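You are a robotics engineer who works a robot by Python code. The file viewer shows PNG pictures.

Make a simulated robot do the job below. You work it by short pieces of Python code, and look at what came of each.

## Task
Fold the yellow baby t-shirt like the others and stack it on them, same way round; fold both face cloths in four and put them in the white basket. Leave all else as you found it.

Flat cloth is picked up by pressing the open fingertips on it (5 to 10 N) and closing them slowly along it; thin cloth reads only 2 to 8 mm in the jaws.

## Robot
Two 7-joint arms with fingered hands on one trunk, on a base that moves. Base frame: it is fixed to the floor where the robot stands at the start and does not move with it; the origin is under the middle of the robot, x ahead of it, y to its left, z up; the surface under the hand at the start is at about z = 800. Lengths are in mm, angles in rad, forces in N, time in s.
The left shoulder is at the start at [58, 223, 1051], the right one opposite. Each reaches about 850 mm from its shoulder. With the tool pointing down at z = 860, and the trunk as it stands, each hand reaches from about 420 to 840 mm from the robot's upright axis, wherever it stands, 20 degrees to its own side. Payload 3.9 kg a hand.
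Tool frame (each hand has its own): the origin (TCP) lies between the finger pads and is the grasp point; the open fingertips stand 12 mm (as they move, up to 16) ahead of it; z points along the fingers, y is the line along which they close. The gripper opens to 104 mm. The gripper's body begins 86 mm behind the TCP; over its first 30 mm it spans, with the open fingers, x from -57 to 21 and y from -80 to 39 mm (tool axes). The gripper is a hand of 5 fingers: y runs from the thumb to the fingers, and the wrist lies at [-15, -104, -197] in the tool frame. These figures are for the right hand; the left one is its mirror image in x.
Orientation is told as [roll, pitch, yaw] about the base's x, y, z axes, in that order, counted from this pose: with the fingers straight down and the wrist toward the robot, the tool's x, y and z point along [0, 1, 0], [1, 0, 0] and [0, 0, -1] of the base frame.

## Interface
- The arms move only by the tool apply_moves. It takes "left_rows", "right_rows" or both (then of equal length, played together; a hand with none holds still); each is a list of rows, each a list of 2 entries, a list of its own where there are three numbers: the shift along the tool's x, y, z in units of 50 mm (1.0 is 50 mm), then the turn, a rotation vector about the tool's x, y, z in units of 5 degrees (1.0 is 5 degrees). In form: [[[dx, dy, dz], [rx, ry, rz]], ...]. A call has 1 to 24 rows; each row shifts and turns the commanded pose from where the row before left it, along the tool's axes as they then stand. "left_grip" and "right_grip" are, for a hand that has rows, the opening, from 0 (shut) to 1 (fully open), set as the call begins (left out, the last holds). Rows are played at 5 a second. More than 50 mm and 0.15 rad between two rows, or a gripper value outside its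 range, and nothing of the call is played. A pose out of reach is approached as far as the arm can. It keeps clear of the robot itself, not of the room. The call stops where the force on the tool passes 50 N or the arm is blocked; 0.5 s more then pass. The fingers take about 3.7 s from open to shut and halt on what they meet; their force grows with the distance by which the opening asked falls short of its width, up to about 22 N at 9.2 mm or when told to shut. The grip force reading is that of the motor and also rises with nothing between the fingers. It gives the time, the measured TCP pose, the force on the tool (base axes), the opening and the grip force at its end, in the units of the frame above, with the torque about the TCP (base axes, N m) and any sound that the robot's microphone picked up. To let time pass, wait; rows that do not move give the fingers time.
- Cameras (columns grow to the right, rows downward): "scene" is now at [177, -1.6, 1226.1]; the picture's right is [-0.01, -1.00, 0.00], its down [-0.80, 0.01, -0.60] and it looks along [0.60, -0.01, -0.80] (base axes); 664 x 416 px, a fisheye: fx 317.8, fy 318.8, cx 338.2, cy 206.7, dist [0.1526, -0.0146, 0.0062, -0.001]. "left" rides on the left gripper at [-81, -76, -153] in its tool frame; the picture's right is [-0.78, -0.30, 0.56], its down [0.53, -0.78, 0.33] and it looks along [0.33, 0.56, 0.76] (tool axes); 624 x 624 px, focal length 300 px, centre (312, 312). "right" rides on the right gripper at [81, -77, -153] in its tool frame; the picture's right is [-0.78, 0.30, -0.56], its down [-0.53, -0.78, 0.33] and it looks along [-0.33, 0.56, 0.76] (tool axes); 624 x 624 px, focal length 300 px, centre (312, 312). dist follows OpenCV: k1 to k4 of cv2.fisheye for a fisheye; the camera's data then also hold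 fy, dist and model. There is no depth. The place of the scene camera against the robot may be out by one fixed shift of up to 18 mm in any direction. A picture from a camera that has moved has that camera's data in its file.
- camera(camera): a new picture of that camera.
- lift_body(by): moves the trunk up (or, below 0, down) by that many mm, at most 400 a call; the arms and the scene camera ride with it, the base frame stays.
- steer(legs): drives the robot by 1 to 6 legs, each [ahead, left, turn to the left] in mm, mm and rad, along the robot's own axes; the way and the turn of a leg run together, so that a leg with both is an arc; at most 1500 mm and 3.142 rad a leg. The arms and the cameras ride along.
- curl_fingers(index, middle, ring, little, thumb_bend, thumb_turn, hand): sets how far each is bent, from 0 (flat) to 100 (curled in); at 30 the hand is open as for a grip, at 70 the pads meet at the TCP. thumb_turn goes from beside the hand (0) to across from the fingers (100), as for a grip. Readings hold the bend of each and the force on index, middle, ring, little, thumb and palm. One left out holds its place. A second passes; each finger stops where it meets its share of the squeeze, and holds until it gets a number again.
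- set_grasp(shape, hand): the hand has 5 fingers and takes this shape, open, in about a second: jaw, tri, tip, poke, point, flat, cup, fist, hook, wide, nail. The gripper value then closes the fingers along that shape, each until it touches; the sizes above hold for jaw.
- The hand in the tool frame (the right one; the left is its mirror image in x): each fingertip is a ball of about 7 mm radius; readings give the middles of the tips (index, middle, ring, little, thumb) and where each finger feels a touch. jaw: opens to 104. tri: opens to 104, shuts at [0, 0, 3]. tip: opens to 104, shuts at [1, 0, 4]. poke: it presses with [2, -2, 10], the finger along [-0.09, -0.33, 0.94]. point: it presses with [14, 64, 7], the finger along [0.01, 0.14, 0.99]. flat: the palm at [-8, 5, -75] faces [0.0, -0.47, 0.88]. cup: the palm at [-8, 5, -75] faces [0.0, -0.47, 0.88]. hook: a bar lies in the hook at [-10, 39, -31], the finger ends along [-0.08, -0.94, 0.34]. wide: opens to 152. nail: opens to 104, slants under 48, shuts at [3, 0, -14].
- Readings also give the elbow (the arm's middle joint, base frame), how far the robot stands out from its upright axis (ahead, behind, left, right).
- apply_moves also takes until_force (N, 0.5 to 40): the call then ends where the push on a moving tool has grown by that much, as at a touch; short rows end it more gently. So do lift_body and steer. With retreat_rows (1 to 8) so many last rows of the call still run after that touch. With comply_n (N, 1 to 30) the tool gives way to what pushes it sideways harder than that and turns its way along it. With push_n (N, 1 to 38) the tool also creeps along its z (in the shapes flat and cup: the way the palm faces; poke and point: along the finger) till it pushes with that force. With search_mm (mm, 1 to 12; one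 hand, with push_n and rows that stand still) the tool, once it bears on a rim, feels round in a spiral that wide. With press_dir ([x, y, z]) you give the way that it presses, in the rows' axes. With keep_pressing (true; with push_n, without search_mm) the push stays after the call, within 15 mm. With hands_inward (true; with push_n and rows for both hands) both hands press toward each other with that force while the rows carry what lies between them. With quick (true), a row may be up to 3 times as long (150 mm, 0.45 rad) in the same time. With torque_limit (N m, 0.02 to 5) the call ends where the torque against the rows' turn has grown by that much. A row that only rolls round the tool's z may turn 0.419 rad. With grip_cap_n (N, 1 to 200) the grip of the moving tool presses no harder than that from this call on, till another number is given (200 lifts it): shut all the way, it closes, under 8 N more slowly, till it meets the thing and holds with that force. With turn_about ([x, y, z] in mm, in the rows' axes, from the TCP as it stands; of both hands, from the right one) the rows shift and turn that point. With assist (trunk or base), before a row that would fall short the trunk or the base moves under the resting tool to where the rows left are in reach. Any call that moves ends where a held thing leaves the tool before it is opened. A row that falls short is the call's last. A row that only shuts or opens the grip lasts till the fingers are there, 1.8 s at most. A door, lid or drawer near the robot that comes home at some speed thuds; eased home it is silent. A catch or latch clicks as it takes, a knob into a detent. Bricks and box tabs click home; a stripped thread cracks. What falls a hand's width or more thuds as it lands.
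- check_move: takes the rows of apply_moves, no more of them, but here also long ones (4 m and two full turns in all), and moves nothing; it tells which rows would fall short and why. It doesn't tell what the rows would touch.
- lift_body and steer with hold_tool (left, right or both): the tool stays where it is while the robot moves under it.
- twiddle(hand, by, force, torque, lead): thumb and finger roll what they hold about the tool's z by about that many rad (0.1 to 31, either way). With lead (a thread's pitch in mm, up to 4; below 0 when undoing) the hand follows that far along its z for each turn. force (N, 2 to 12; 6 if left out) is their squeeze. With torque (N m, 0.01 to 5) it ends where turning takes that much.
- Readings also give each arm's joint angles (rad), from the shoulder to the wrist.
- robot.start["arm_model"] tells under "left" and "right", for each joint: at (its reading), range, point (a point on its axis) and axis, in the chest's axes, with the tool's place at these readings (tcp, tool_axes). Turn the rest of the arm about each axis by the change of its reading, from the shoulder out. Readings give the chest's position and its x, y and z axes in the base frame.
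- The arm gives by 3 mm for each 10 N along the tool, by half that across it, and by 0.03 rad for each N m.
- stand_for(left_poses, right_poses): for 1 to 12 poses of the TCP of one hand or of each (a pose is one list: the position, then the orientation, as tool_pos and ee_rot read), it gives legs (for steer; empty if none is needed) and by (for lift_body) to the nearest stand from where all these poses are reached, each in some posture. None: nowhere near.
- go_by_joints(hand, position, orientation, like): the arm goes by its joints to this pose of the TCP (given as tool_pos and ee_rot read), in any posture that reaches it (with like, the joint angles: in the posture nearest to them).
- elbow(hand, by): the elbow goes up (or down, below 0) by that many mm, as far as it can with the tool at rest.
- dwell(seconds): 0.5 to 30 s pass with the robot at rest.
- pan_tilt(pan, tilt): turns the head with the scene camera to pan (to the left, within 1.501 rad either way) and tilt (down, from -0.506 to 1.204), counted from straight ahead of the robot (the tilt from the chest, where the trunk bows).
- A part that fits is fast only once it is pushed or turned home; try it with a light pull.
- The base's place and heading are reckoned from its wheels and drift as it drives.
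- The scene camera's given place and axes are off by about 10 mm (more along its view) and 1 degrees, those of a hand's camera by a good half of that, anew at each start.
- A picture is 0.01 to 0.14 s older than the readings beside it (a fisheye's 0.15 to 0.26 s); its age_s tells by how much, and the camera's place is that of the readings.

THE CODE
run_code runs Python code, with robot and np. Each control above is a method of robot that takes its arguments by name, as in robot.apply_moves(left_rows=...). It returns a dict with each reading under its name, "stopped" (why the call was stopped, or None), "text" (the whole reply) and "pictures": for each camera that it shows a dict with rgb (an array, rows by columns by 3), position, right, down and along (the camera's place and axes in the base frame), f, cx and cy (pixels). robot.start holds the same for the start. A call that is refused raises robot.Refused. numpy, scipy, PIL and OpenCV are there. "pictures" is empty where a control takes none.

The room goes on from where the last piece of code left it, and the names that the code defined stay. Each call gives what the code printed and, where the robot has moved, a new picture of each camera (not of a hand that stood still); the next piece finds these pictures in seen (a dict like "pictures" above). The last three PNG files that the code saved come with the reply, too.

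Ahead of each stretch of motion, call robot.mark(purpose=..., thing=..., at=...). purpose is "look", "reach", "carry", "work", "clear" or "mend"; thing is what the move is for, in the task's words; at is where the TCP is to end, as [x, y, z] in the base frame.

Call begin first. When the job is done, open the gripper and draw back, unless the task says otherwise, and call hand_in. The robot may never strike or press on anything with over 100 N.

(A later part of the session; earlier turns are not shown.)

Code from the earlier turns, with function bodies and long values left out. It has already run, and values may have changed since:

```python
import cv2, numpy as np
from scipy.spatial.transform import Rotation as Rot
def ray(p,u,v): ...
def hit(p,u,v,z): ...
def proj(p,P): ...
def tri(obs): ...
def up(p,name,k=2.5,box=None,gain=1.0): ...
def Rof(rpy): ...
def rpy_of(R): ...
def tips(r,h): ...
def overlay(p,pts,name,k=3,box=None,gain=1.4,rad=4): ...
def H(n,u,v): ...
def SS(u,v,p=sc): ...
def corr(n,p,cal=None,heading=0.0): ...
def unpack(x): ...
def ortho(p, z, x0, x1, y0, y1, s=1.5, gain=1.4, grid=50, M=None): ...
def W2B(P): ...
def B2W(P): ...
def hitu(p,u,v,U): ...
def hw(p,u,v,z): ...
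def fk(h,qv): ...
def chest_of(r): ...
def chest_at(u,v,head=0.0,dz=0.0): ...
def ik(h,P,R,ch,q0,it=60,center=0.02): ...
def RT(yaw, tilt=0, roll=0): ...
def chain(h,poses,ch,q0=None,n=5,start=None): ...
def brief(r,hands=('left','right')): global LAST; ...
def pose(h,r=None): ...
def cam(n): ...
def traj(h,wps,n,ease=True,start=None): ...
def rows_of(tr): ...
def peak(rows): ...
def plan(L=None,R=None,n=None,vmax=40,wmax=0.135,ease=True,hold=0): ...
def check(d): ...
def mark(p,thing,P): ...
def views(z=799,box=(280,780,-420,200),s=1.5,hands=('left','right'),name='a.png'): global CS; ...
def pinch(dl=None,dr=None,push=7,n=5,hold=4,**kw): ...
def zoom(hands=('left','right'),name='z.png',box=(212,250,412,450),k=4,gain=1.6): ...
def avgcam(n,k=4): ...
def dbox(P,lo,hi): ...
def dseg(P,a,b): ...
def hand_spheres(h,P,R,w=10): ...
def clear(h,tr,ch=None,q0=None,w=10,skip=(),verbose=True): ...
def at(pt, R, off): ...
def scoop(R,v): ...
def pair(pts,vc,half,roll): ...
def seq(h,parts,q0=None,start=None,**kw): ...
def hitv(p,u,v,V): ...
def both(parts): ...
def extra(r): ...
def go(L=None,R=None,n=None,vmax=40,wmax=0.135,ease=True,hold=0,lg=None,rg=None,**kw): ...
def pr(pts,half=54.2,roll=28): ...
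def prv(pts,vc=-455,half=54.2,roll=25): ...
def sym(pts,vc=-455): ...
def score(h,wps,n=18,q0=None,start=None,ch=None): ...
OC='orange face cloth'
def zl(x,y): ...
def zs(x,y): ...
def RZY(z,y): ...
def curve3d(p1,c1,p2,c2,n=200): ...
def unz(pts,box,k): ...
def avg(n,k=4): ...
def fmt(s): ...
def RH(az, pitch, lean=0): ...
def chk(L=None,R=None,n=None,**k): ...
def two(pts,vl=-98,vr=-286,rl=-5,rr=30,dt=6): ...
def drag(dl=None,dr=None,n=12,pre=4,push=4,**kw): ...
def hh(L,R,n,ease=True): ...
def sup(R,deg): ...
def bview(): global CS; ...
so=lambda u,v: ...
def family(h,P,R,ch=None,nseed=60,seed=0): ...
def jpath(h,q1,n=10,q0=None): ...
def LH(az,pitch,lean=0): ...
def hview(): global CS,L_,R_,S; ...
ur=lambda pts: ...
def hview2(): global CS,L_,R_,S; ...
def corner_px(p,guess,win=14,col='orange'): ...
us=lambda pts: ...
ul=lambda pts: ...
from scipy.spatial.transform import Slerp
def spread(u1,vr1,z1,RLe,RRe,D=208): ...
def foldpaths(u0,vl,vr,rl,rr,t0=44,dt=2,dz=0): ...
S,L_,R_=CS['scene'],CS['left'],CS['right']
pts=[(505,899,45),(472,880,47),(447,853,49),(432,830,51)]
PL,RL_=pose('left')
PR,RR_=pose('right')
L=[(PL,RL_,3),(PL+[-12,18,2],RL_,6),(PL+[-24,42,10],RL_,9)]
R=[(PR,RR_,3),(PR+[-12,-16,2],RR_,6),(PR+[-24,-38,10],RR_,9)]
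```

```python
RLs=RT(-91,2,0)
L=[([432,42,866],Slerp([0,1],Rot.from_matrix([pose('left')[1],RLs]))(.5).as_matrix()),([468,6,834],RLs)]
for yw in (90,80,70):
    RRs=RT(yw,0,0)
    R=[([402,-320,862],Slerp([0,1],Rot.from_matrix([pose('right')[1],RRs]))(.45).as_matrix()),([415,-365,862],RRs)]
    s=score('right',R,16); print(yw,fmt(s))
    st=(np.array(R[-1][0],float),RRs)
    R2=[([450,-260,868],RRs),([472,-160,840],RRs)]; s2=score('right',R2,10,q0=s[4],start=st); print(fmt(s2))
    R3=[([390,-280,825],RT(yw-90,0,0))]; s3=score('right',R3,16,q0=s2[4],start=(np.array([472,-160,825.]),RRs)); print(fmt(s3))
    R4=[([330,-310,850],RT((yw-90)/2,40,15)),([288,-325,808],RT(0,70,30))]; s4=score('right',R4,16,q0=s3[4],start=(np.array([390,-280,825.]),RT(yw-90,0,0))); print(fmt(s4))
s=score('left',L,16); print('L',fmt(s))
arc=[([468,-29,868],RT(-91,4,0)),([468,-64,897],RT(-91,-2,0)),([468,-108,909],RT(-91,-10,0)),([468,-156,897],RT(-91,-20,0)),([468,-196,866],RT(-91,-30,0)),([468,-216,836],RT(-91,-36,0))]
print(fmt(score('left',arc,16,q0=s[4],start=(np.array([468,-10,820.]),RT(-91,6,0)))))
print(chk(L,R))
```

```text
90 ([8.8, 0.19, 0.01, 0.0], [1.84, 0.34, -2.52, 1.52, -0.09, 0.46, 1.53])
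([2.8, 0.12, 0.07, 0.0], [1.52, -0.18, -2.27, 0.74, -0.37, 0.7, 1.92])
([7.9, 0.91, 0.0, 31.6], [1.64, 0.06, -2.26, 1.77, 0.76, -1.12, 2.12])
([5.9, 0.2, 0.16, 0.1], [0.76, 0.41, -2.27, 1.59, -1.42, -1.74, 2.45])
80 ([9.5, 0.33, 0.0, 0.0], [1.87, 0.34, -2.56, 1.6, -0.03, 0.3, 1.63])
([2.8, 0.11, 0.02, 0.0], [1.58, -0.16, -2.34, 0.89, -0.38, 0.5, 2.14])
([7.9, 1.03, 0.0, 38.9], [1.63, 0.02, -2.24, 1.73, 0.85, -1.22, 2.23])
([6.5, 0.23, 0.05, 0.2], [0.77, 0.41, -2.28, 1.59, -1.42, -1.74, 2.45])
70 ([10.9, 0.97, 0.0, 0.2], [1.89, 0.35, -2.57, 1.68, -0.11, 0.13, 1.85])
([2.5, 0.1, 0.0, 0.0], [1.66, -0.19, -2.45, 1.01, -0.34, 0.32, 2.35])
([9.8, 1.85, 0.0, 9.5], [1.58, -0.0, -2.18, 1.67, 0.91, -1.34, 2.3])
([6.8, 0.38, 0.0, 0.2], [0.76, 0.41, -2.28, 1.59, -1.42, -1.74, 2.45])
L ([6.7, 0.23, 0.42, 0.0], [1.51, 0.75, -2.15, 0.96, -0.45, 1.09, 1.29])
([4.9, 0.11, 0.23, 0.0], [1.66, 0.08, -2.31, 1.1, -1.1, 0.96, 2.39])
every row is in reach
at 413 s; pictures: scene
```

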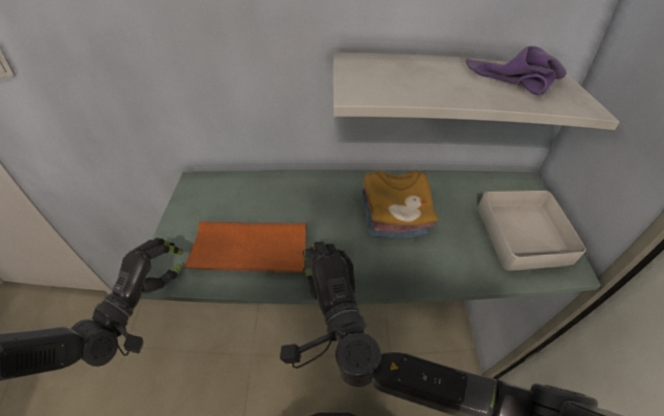

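```python
def mid(Ra,Rb,s): return Slerp([0,1],Rot.from_matrix([Ra,Rb]))(s).as_matrix()
for yw in (60,50,45,35,25):
  for vend in (-280,-340):
    RRs=RT(yw,0,0)
    R=[([402,-320,862],mid(pose('right')[1],RRs,.45)),([415,-365,862],RRs)]
    s=score('right',R,16); print(yw,vend,fmt(s))
    st=(np.array(R[-1][0],float),RRs)
    R2=[([450,-260,868],RRs),([472,-160,840],RRs)]; s2=score('right',R2,10,q0=s[4],start=st); print('   ',fmt(s2))
    R3=[([390,vend,825],RT(yw-90,0,0))]; s3=score('right',R3,16,q0=s2[4],start=(np.array([472,-160,825.]),RRs)); print('   ',fmt(s3))
    R4=[([330,vend-30,850],RT((yw-90)/2,40,15)),([288,vend-45,808],RT(0,70,30))]; s4=score('right',R4,16,q0=s3[4],start=(np.array([390,vend,825.]),RT(yw-90,0,0))); print('   ',fmt(s4))
```

```text
60 -280 ([8.1, 0.21, 0.37, 0.0], [1.68, 0.57, -2.2, 1.75, 1.36, -0.35, 0.27])
    ([2.2, 0.1, 0.37, 0.0], [1.49, -0.03, -2.04, 1.09, 1.6, -0.47, 0.14])
    ([5.7, 0.32, 0.36, 0.0], [1.43, 0.03, -2.0, 1.61, 0.87, -1.55, 2.3])
    ([7.5, 0.71, 0.0, 4.5], [0.76, 0.41, -2.27, 1.59, -1.42, -1.74, 2.45])
60 -340 ([8.1, 0.21, 0.37, 0.0], [1.68, 0.57, -2.2, 1.75, 1.36, -0.35, 0.27])
    ([2.2, 0.1, 0.37, 0.0], [1.49, -0.03, -2.04, 1.09, 1.6, -0.47, 0.14])
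    ([6.0, 0.33, 0.36, 0.0], [1.44, 0.21, -2.01, 1.76, 0.79, -1.54, 2.29])
    ([6.6, 0.35, 0.0, 0.1], [0.77, 0.57, -2.28, 1.63, -1.51, -1.73, 2.54])
50 -280 ([6.4, 0.17, 0.5, 0.0], [1.38, 0.68, -1.78, 1.81, 1.03, -0.68, 0.49])
    ([1.7, 0.1, 0.42, 0.0], [1.32, 0.02, -1.74, 1.15, 1.11, -0.7, 0.47])
    ([4.5, 0.17, 0.17, 0.0], [1.14, 0.06, -1.66, 1.53, 0.61, -1.84, 2.18])
    ([8.5, 0.91, 0.0, 29.1], [0.76, 0.41, -2.27, 1.59, -1.42, -1.74, 2.45])
50 -340 ([6.4, 0.17, 0.5, 0.0], [1.38, 0.68, -1.78, 1.81, 1.03, -0.68, 0.49])
    ([1.7, 0.1, 0.42, 0.0], [1.32, 0.02, -1.74, 1.15, 1.11, -0.7, 0.47])
    ([4.8, 0.17, 0.18, 0.0], [1.14, 0.24, -1.65, 1.69, 0.59, -1.83, 2.16])
    ([8.5, 0.81, 0.0, 18.7], [0.77, 0.57, -2.28, 1.63, -1.51, -1.73, 2.54])
45 -280 ([5.8, 0.17, 0.49, 0.0], [1.27, 0.69, -1.65, 1.83, 0.92, -0.79, 0.57])
    ([1.7, 0.1, 0.43, 0.0], [1.25, 0.02, -1.63, 1.18, 0.95, -0.8, 0.57])
    ([4.3, 0.15, 0.1, 0.0], [1.08, 0.03, -1.58, 1.49, 0.55, -1.91, 2.18])
    ([8.8, 1.04, 0.0, 31.4], [0.76, 0.41, -2.27, 1.59, -1.42, -1.74, 2.45])
45 -340 ([5.8, 0.17, 0.49, 0.0], [1.27, 0.69, -1.65, 1.83, 0.92, -0.79, 0.57])
    ([1.7, 0.1, 0.43, 0.0], [1.25, 0.02, -1.63, 1.18, 0.95, -0.8, 0.57])
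    ([4.6, 0.15, 0.11, 0.0], [1.07, 0.21, -1.57, 1.66, 0.54, -1.9, 2.17])
    ([9.2, 0.95, 0.0, 21.1], [0.77, 0.57, -2.28, 1.63, -1.51, -1.73, 2.54])
35 -280 ([5.1, 0.16, 0.48, 0.0], [1.1, 0.67, -1.45, 1.88, 0.74, -0.99, 0.72])
    ([1.7, 0.1, 0.41, 0.0], [1.14, 0.0, -1.47, 1.2, 0.71, -0.97, 0.73])
    ([4.2, 0.13, 0.0, 0.0], [1.03, -0.02, -1.5, 1.4, 0.53, -2.0, 2.26])
    ([9.2, 1.18, 0.0, 35.7], [0.76, 0.42, -2.27, 1.59, -1.42, -1.74, 2.45])
35 -340 ([5.1, 0.16, 0.48, 0.0], [1.1, 0.67, -1.45, 1.88, 0.74, -0.99, 0.72])
    ([1.7, 0.1, 0.41, 0.0], [1.14, 0.0, -1.47, 1.2, 0.71, -0.97, 0.73])
    ([4.5, 0.13, 0.01, 0.0], [1.03, 0.16, -1.5, 1.58, 0.54, -1.99, 2.26])
    ([9.1, 0.98, 0.0, 48.9], [0.77, 0.57, -2.28, 1.63, -1.51, -1.73, 2.54])
25 -280 ([4.6, 0.16, 0.47, 0.0], [0.96, 0.62, -1.29, 1.9, 0.6, -1.17, 0.85])
    ([1.8, 0.1, 0.36, 0.0], [1.05, -0.04, -1.36, 1.21, 0.52, -1.12, 0.86])
    ([4.9, 0.22, 0.0, 0.2], [1.14, -0.06, -1.61, 1.31, 0.76, -1.98, 2.48])
    ([8.9, 1.16, 0.0, 59.7], [0.76, 0.42, -2.27, 1.59, -1.42, -1.74, 2.45])
25 -340 ([4.6, 0.16, 0.47, 0.0], [0.96, 0.62, -1.29, 1.9, 0.6, -1.17, 0.85])
    ([1.8, 0.1, 0.36, 0.0], [1.05, -0.04, -1.36, 1.21, 0.52, -1.12, 0.86])
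    ([5.1, 0.23, 0.0, 0.0], [1.16, 0.12, -1.63, 1.5, 0.78, -1.97, 2.5])
    ([9.2, 1.15, 0.0, 53.2], [0.76, 0.57, -2.27, 1.63, -1.51, -1.73, 2.54])
at 413 s; pictures: none, as the robot has not moved
```

```python
s=score('left',L,16)
sa=score('left',arc,16,q0=s[4],start=(np.array([468,-10,820.]),RT(-91,6,0))); print(fmt(sa))
for yw in (-20,-30,-40,-50,-60):
    RLp=RT(yw,0,0)
    L2=[([468,-245,860],RT(-91,-30,0)),([470,-200,875],mid(RT(-91,-30,0),RLp,.6)),([472,-160,840],RLp)]
    s2=score('left',L2,14,q0=sa[4],start=(np.array([468,-216,836.]),RT(-91,-36,0))); print(yw,fmt(s2))
    for vend in (-200,-260):
        L3=[([390,vend,825],RT(yw-90,0,0))]; s3=score('left',L3,16,q0=s2[4],start=(np.array([472,-160,825.]),RLp)); print('   ',vend,fmt(s3))
for v in (-200,-260,-300):
    R4=[([330,v-70,850],RT(0,60,26)),([288,v-45,808],RT(0,70,30)),([338,v,811],RT(0,70,30))]; print(v,fmt(score('right',R4,16)), chk(None,R4,16))
```

```text
([4.9, 0.11, 0.23, 0.0], [1.66, 0.08, -2.31, 1.1, -1.1, 0.96, 2.39])
-20 ([11.3, 2.24, 0.0, 118.5], [1.66, 0.61, -2.24, 1.72, 0.72, -0.6, 1.36])
    -200 ([7.4, 1.3, 0.0, 7.9], [1.61, 0.5, -2.25, 1.42, -0.57, 0.76, 1.49])
    -260 ([6.6, 0.56, 0.0, 18.9], [1.64, 0.33, -2.3, 1.38, -0.46, 0.69, 1.52])
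-30 ([10.4, 2.24, 0.0, 96.5], [1.68, 0.62, -2.28, 1.68, 0.83, -0.44, 1.12])
    -200 ([7.6, 1.34, 0.0, 13.8], [1.59, 0.45, -2.23, 1.34, -0.57, 0.9, 1.36])
    -260 ([7.1, 0.67, 0.0, 24.5], [1.6, 0.3, -2.26, 1.29, -0.5, 0.85, 1.41])
-40 ([8.3, 1.94, 0.0, 84.4], [1.81, 0.51, -2.52, 1.63, 0.91, -0.17, 1.06])
    -200 ([6.6, 1.17, 0.0, 21.0], [1.59, 0.39, -2.23, 1.26, -0.57, 1.03, 1.22])
    -260 ([6.6, 0.84, 0.0, 26.6], [1.57, 0.26, -2.22, 1.2, -0.54, 1.0, 1.29])
-50 ([3.2, 0.11, 0.04, 0.0], [1.8, 0.51, -2.53, 1.56, -1.04, 0.1, 2.87])
    -200 ([4.9, 0.16, 0.04, 0.0], [1.4, 0.42, -1.89, 1.19, -0.91, 1.28, 1.25])
    -260 ([4.9, 0.15, 0.04, 0.0], [1.39, 0.28, -1.88, 1.12, -0.9, 1.25, 1.32])
-60 ([2.2, 0.06, 0.27, 0.0], [1.62, 0.64, -2.19, 1.48, -1.08, 0.37, 2.57])
    -200 ([4.0, 0.14, 0.39, 0.0], [1.39, 0.37, -1.86, 1.12, -0.96, 1.4, 1.12])
    -260 ([4.1, 0.13, 0.39, 0.0], [1.38, 0.22, -1.85, 1.04, -0.94, 1.38, 1.18])
-200 ([3.1, 0.1, 0.58, 0.0], [0.3, 0.21, -1.43, 1.33, -1.88, -1.1, 2.42]) every row is in reach
-260 ([3.4, 0.11, 0.51, 0.0], [0.27, 0.37, -1.38, 1.45, -1.92, -1.08, 2.49]) every row is in reach
-300 ([3.7, 0.12, 0.45, 0.0], [0.25, 0.47, -1.35, 1.5, -1.95, -1.08, 2.55]) every row is in reach
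at 413 s; pictures: scene
```

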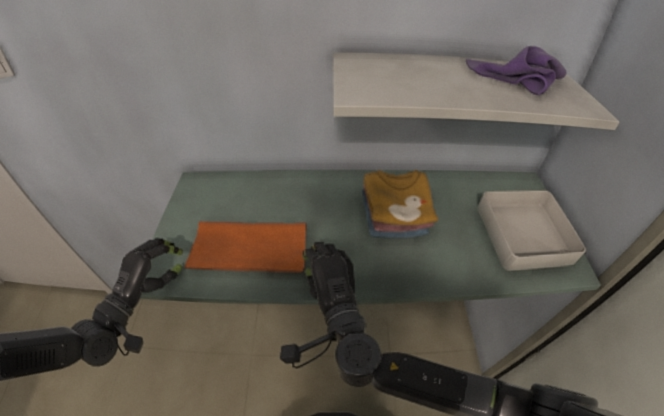

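```python
RE=RT(0,70,30)
R=[([340,-305,848],RT(0,58,25)),([275,-320,835],RE)]
both([(L,R,14)]); print(chk(L,R,14))
mark('reach',OC,[468,6,834])
r=go(L,R,n=14,lg=40,rg=62)
views(z=808,box=(380,580,-100,100),s=3.5,hands=('left',))
print(r['left_fingertips'] if 'left_fingertips' in r else [k for k in r if 'left' in k])
```

```text
left ik (np.float64(0.0), 14) margin (np.float64(0.43), 'j3', 14) {'counter': (25, 'thb2', 0)} elbow end [ 222.  133. 1177.]
right ik (np.float64(0.0), 14) margin (np.float64(0.58), 'j7', 14) {'counter': (26, 'thb2', 0)} elbow end [  19. -692.  932.]
every row is in reach
t 416.1 stopped: None {}
  left W [469.    6.5 833.6] z [-0.0, -0.03, -1.0] y [-0.02, -1.0, 0.03] F [0.6 0.1 0. ] w 40.6 gf 0.0 ff [0.0, 0.0, 0.0, 0.1, 0.0, 0.0] elb [ 223.  132. 1180.] q [1.515, 0.754, -2.155, 0.969, -0.449, 1.086, 1.285]
  right W [ 276.1 -320.3  833.9] z [0.81, 0.5, -0.3] y [0.35, -0.0, 0.94] F [-0.7  0.   0.1] w 61.1 gf 0.1 ff [0.0, 0.0, 0.0, 0.0, 0.0, 0.1] elb [  21. -693.  932.] q [0.175, 0.597, -1.429, 1.719, -1.934, -1.159, 2.419]
[[-5.4, 26.9, 3.2], [11.9, 26.6, 4.5], [28.0, 26.9, 0.1], [42.5, 30.1, -12.2], [0.7, -27.7, 2.9]]
at 416 s; pictures: scene, right, left, a.png
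```

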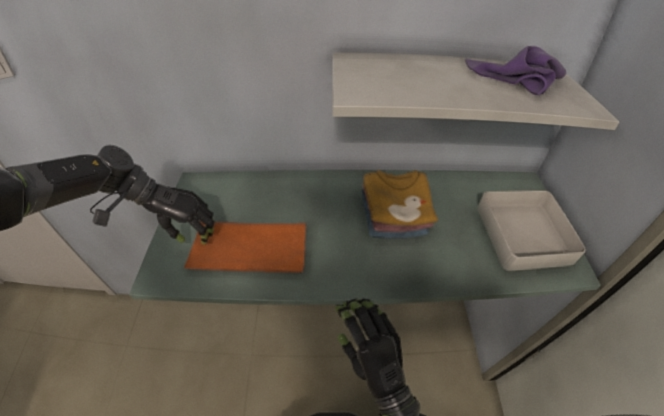

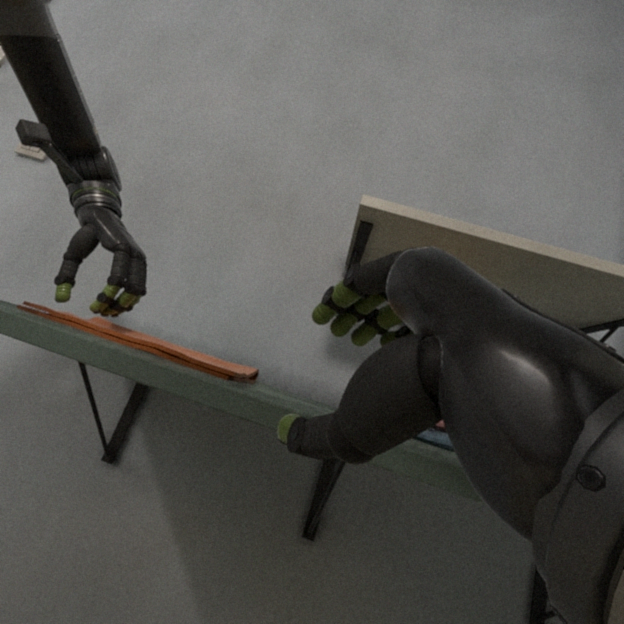

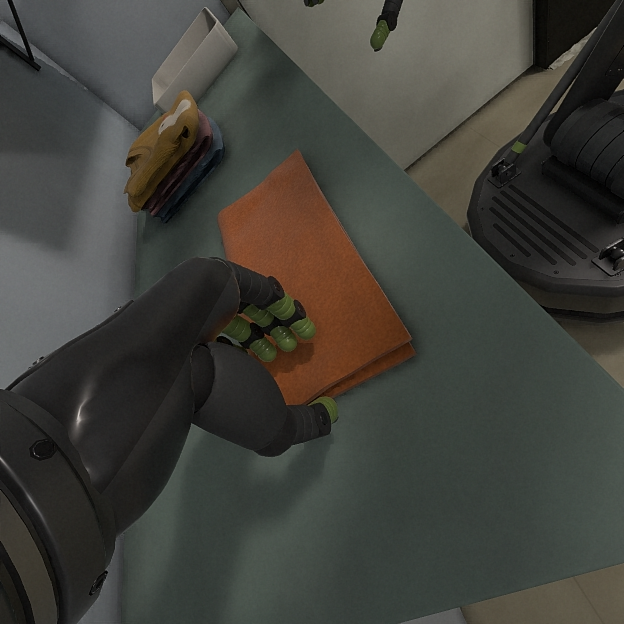

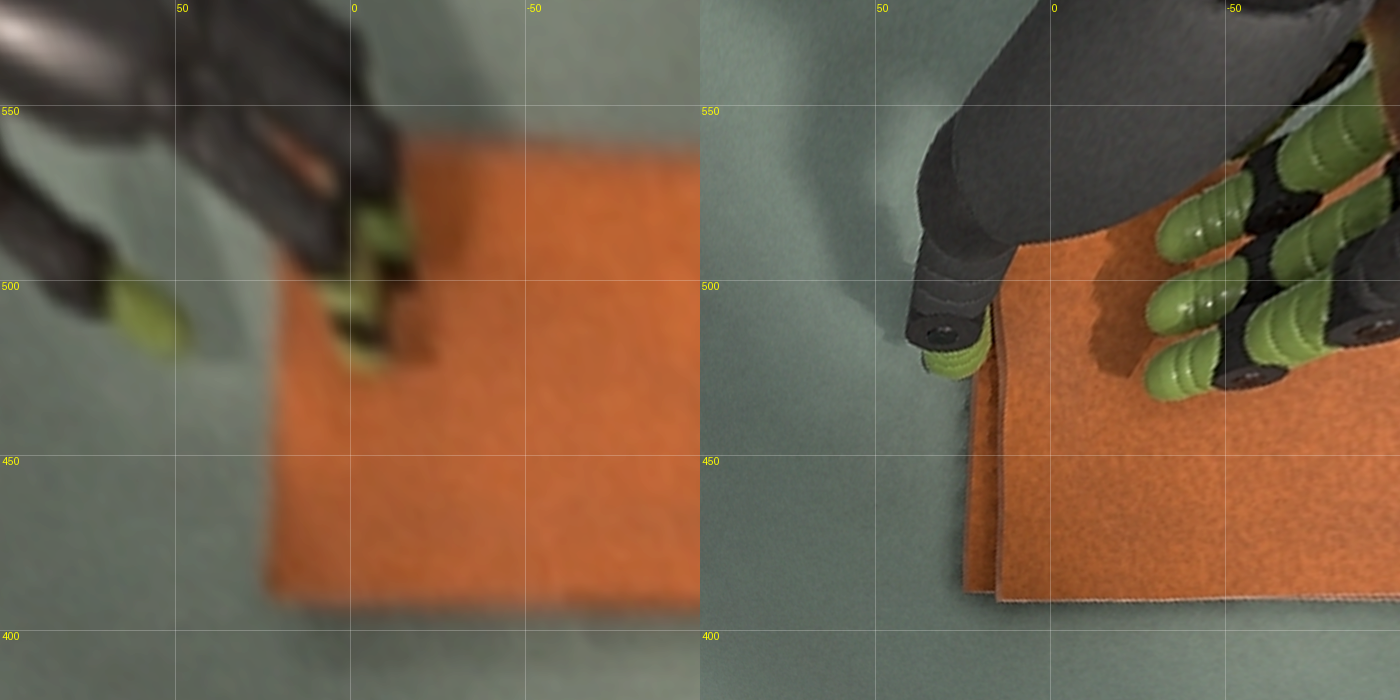

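```python
mark('reach',OC,[468,-10,815])
r=go([([468,6.5,819],RT(-91,6,0))],None,n=3)
Z=[[0,0,0],[0,0,0]]
r=brief(robot.apply_moves(left_rows=[Z]*5,push_n=7),['left'])
r=pinch(dl=17,push=7,n=7,hold=3)
zoom(('left',),box=(200,270,440,470),k=4.5)
```

```text
t 417.3 stopped: None {}
  left W [467.3   5.6 819.4] z [-0.0, -0.11, -0.99] y [-0.02, -0.99, 0.11] F [1.  0.2 0.1] w 40.6 gf 0.0 ff [0.0, 0.1, 0.0, 0.0, 0.0, 0.1] elb [ 223.  129. 1159.] q [1.426, 0.742, -2.094, 0.874, -0.377, 1.145, 1.197]
t 418.7 stopped: None {}
  left W [467.9   5.6 815.3] z [0.0, -0.1, -0.99] y [-0.02, -0.99, 0.1] F [0.3 1.4 7.8] w 38.7 gf 0.0 ff [0.0, 0.0, 0.0, 0.1, 6.3, 0.1] elb [ 224.  127. 1156.] q [1.415, 0.733, -2.091, 0.859, -0.379, 1.143, 1.192]
t 421.3 stopped: None {}
  left W [467.5 -11.8 816. ] z [0.0, -0.11, -0.99] y [-0.02, -0.99, 0.11] F [0.5 1.7 6.7] w 0.0 gf 21.8 ff [0.1, 0.0, 0.0, 0.1, 0.0, 0.0] elb [ 225.  125. 1158.] q [1.424, 0.73, -2.089, 0.911, -0.384, 1.101, 1.22]
at 421 s; pictures: scene, left, z.png
```

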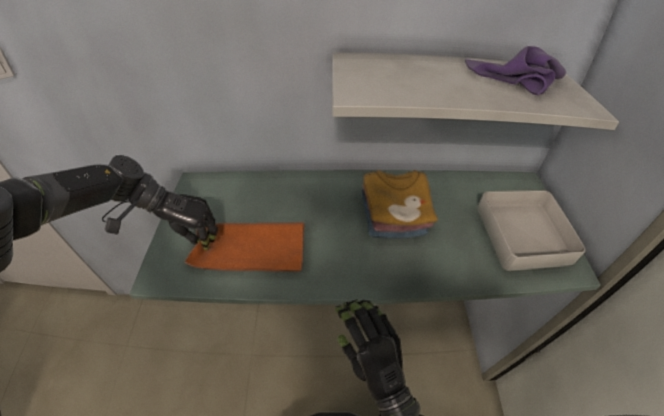

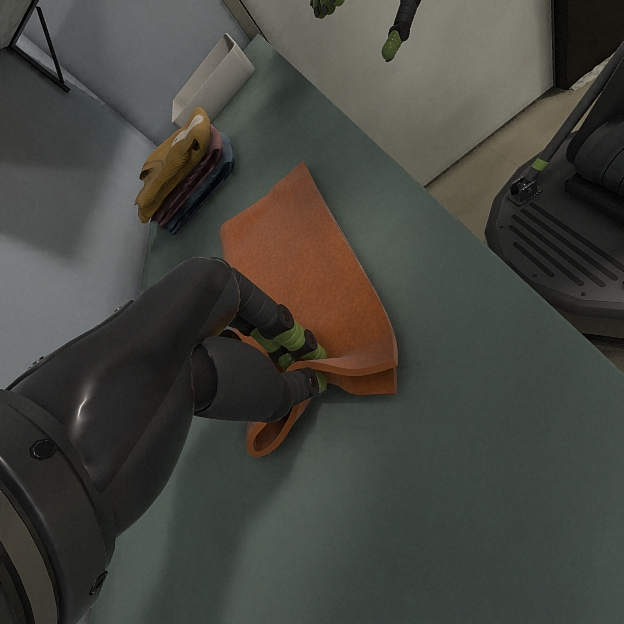

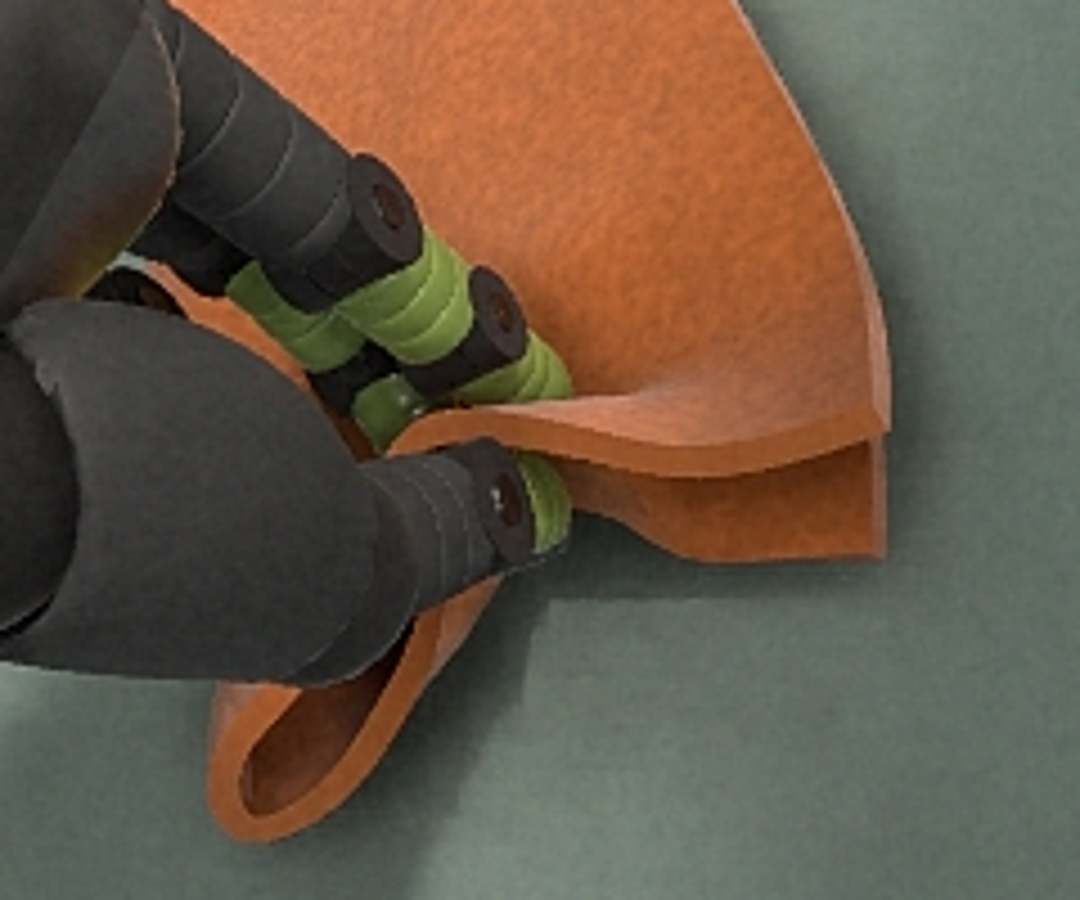

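```python
mark('work',OC,[468,-210,836])
r=go([([468,-15,835],RT(-91,5,0)),([468,-28,866],RT(-91,4,0))],None,n=5)
zoom(('left',),box=(200,270,440,470),k=4.5)
```

```text
t 422.7 stopped: None {}
  left W [468.1 -28.5 862.5] z [0.0, -0.07, -1.0] y [-0.02, -1.0, 0.07] F [ 0.5  0.1 -0.2] w 0.0 gf 22.0 ff [0.0, 0.1, 0.0, 0.0, 0.0, 0.0] elb [ 221.  136. 1196.] q [1.576, 0.77, -2.138, 1.094, -0.464, 1.044, 1.379]
at 423 s; pictures: scene, left, z.png
```

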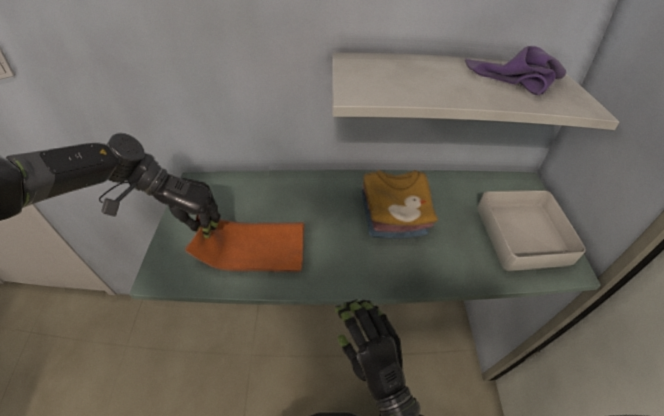

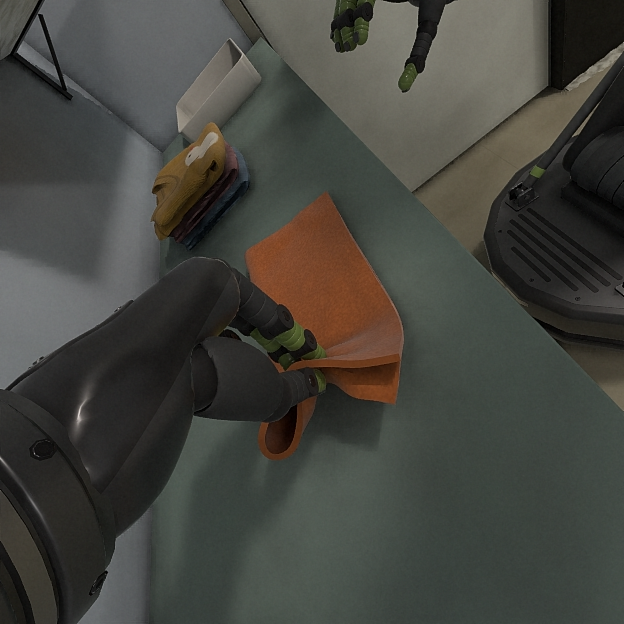

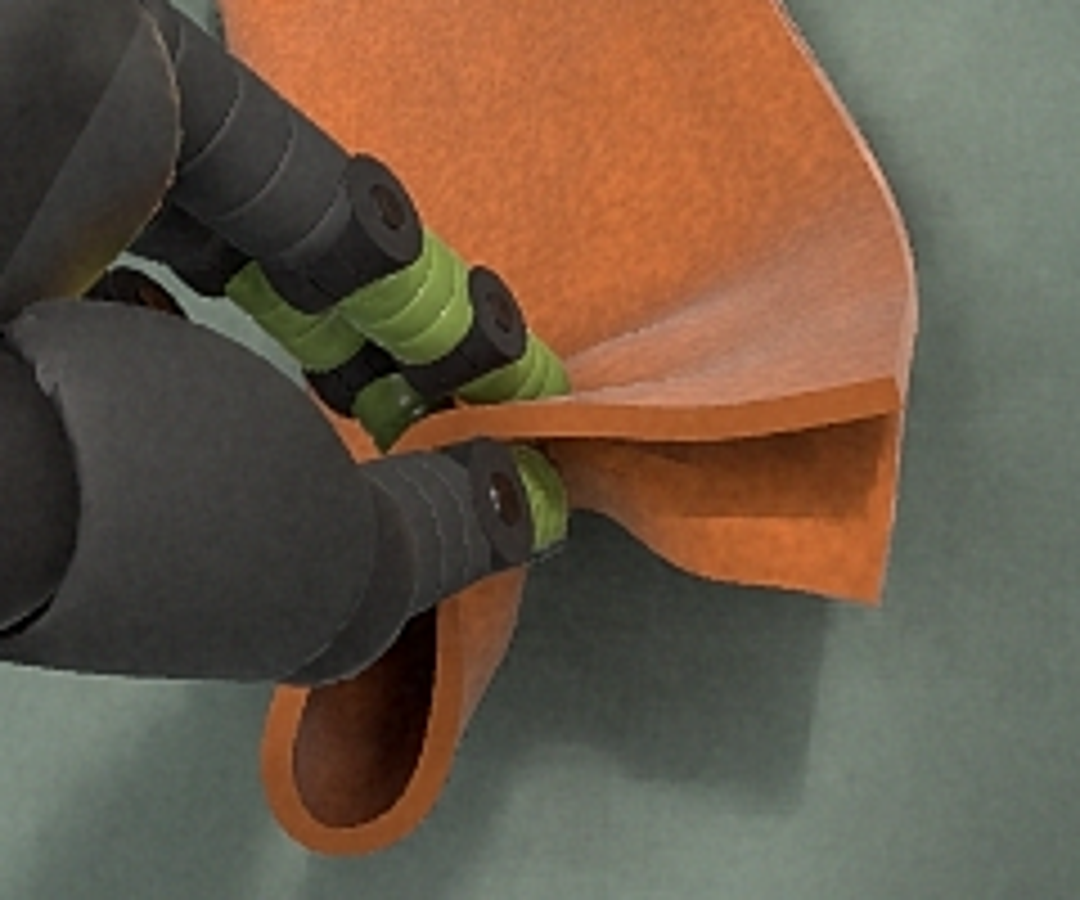

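```python
S=cam('scene'); print(hw(S,303,224,810),hw(S,302,270,806))
arc=[([467,-61,897],RT(-91,-2,0)),([466,-104,909],RT(-91,-10,0)),([465,-151,897],RT(-91,-20,0)),([464,-190,867],RT(-91,-30,0)),([464,-208,840],RT(-91,-36,0))]
both([(arc,[pose('right')],12)]); print(hh(arc,None,12),chk(arc,None,12))
r=go(arc,None,n=12,hold=1)
views(z=815,box=(380,580,-280,-60),s=3.3,hands=('left',))
zoom(('left',),box=(200,270,440,470),k=4.5)
```

```text
[ 531.5 -231.4  810. ] [ 409.2 -236.3  806. ]
left ik (np.float64(0.0), 12) margin (np.float64(0.22), 'j3', 8) {'shelf': (22, 'wrist', 12), 'brk': (41, 'wrist', 12), 'counter': (46, 'pip', 12)} elbow end [ 300.  -59. 1227.]
right ik (np.float64(0.0), 12) margin (np.float64(0.58), 'j7', 12) {} elbow end [  20. -693.  932.]
(143, 'knuck', 'tcp', 12) every row is in reach
t 426.3 stopped: None {}
  left W [ 464.2 -207.6  839.6] z [0.01, 0.59, -0.81] y [-0.01, -0.81, -0.59] F [0.7 0.6 0.1] w 0.0 gf 22.2 ff [0.0, 0.1, 0.0, 0.0, 0.0, 0.0] elb [ 301.  -42. 1208.] q [1.621, 0.168, -2.169, 1.166, -1.265, 1.03, 2.459]
at 426 s; pictures: scene, left, a.png, z.png
```

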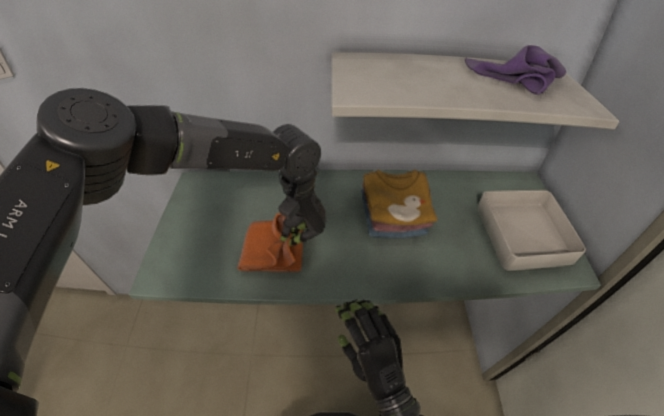

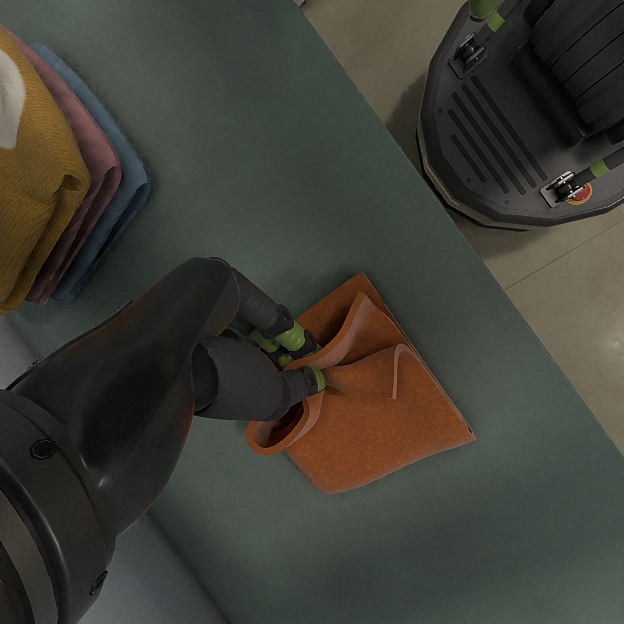

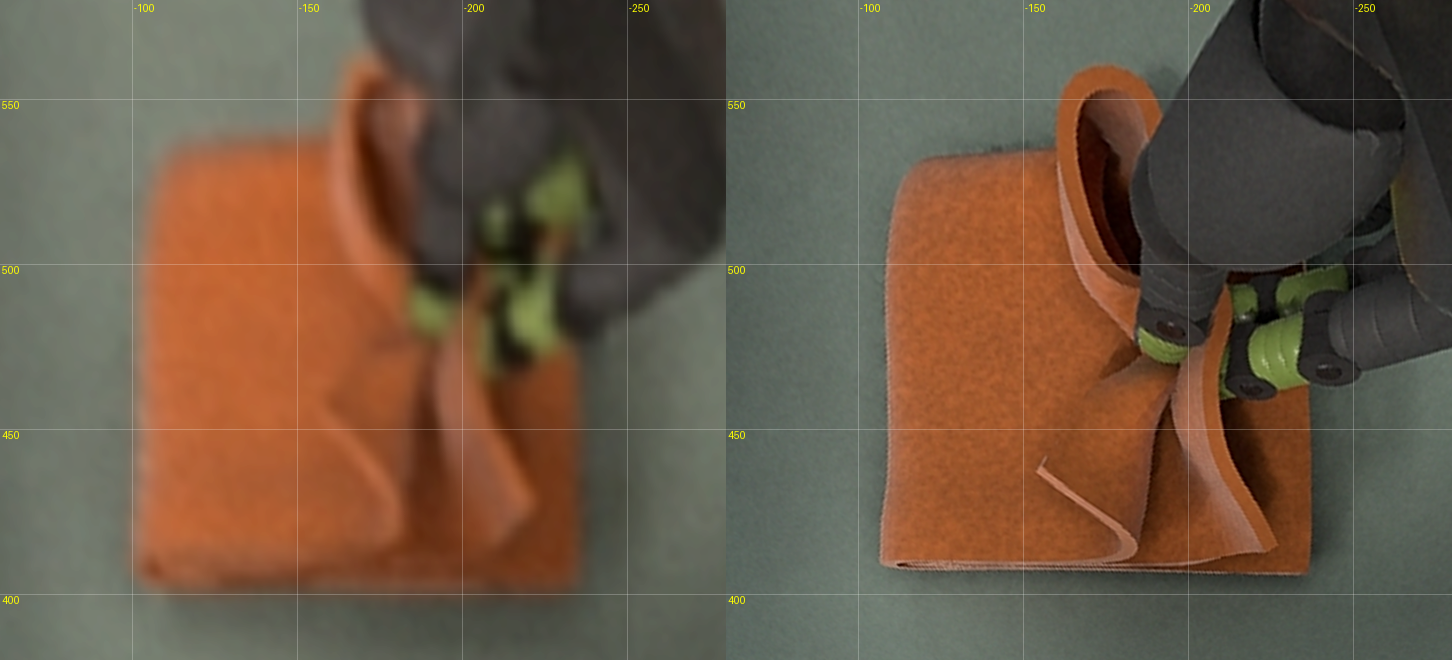

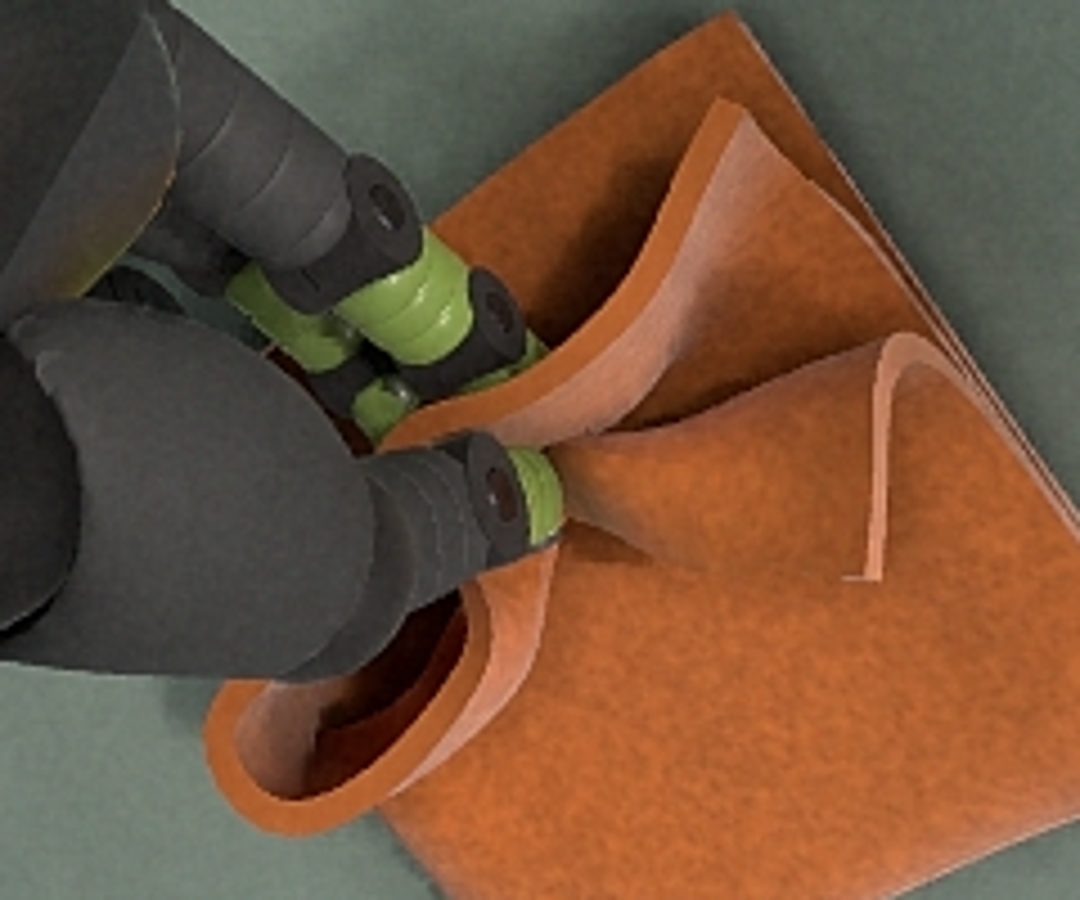

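```python
PL,RL_=pose('left')
L=[(PL+[0,-2,0],RL_,3),(PL+[0,-14,6],RL_,6),(PL+[0,-44,14],RT(-91,-32,0),10)]
mark('clear',OC,L[-1][0])
both([(L,[pose('right')],10)])
r=go(L,None,n=10,ease=False,lg=26)
views(z=818,box=(380,580,-280,-60),s=3.3,hands=('left',))
```

```text
left ik (np.float64(0.0), 10) margin (np.float64(0.4), 'j3', 4) {'shelf': (-7, 'wrist', 10), 'brk': (20, 'wrist', 10), 'counter': (46, 'pip', 3), 'stack': (55, 'pip', 10)} elbow end [ 301.  -61. 1208.]
right ik (np.float64(0.0), 10) margin (np.float64(0.58), 'j7', 0) {} elbow end [  21. -694.  931.]
t 429.6 stopped: None {}
  left W [ 464.9 -251.4  853.2] z [0.01, 0.53, -0.85] y [-0.02, -0.85, -0.53] F [0.5 0.6 0.3] w 27.5 gf 0.0 ff [0.0, 0.0, 0.0, 0.0, 0.0, 0.0] elb [ 301.  -55. 1200.] q [1.587, 0.131, -2.056, 1.124, -1.288, 1.068, 2.468]
at 430 s; pictures: scene, left, a.png
```

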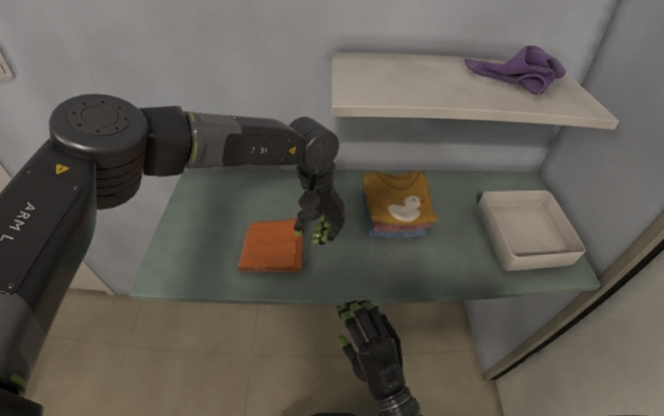

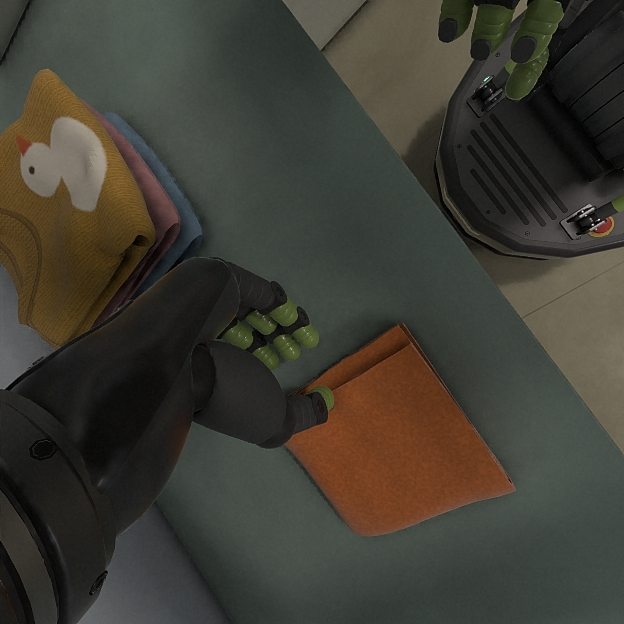

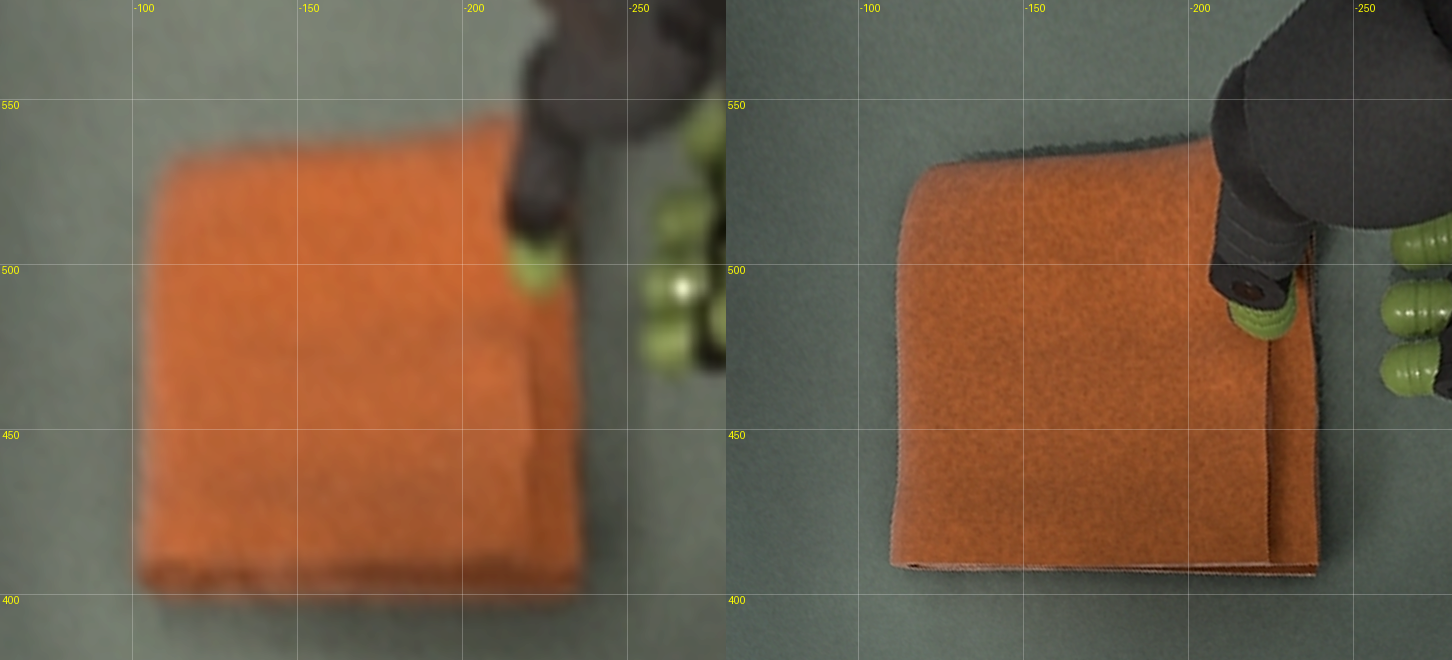

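```python
RLp=RT(-66,1,0); RLq=RT(-155,1,0)
L2=[([463,-205,860],mid(pose('left')[1],RLp,.5)),([464,-160,848],mid(pose('left')[1],RLp,.95)),([464,-155,830],RLp)]
L3=[([385,-223,826],RLq)]
seq('left',[(L2,10),(L3,16)]); print(chk(L2,None,10))
print(hh(L2+L3,None,20))
```

```text
left ik (np.float64(0.0), 10) margin (np.float64(0.44), 'j7', 5) {'shelf': (-7, 'wrist', 0), 'brk': (19, 'wrist', 0), 'counter': (44, 'thb2', 10), 'stack': (55, 'pip', 0)} elbow end [ 226.  124. 1160.]
    q [1.42, 0.73, -1.9, 1.46, -1.19, 0.54, 2.43]
left ik (np.float64(0.0), 16) margin (np.float64(0.52), 'j6', 16) {'counter': (40, 'thb2', 16)} elbow end [ 280.    2. 1126.]
    q [1.33, 0.31, -1.76, 1.09, -1.04, 1.48, 1.11]
every row is in reach
(66, 'pip', 'tcp', 20)
at 430 s; pictures: scene
```

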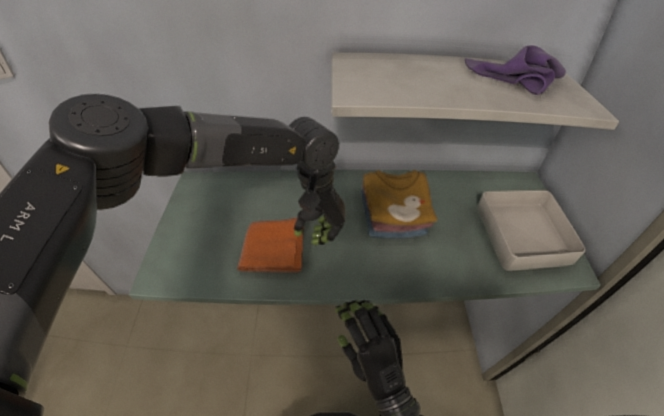

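```python
mark('reach',OC,[464,-155,822])
r=go(L2,None,n=9,lg=50)
r=brief(robot.apply_moves(left_rows=[Z]*5,push_n=4),['left'])
P=pose('left')[0]; print(P)
mark('work',OC,[385,-223,P[2]])
r=go([([385,-223,P[2]],RLq)],None,n=18,push_n=4)
views(z=815,box=(270,490,-340,-120),s=3,hands=('left','right'))
```

```text
t 432.6 stopped: None {}
  left W [ 462.7 -154.9  830.6] z [0.0, -0.02, -1.0] y [0.41, -0.91, 0.02] F [0.1 0.1 0.2] w 49.6 gf 0.2 ff [0.1, 0.0, 0.0, 0.1, 0.0, 0.0] elb [ 225.  126. 1160.] q [1.419, 0.737, -1.901, 1.473, -1.211, 0.536, 2.456]
t 434.2 stopped: None {}
  left W [ 463.4 -155.4  824.5] z [0.0, -0.02, -1.0] y [0.41, -0.91, 0.02] F [-0.3  0.5  3. ] w 50.2 gf 0.0 ff [0.0, 0.1, 0.0, 0.0, 0.1, 0.0] elb [ 227.  124. 1156.] q [1.403, 0.728, -1.895, 1.457, -1.208, 0.531, 2.44]
[ 463.4 -155.4  824.5]
t 438.4 stopped: None {}
  left W [ 385.2 -222.6  823.8] z [-0.01, -0.01, -1.0] y [-0.91, -0.42, 0.02] F [1.8 0.7 3.9] w 49.6 gf 0.0 ff [0.0, 0.0, 0.0, 0.0, 0.0, 0.0] elb [ 280.    3. 1123.] q [1.325, 0.318, -1.745, 1.093, -1.058, 1.487, 1.117]
at 438 s; pictures: scene, left, a.png
```

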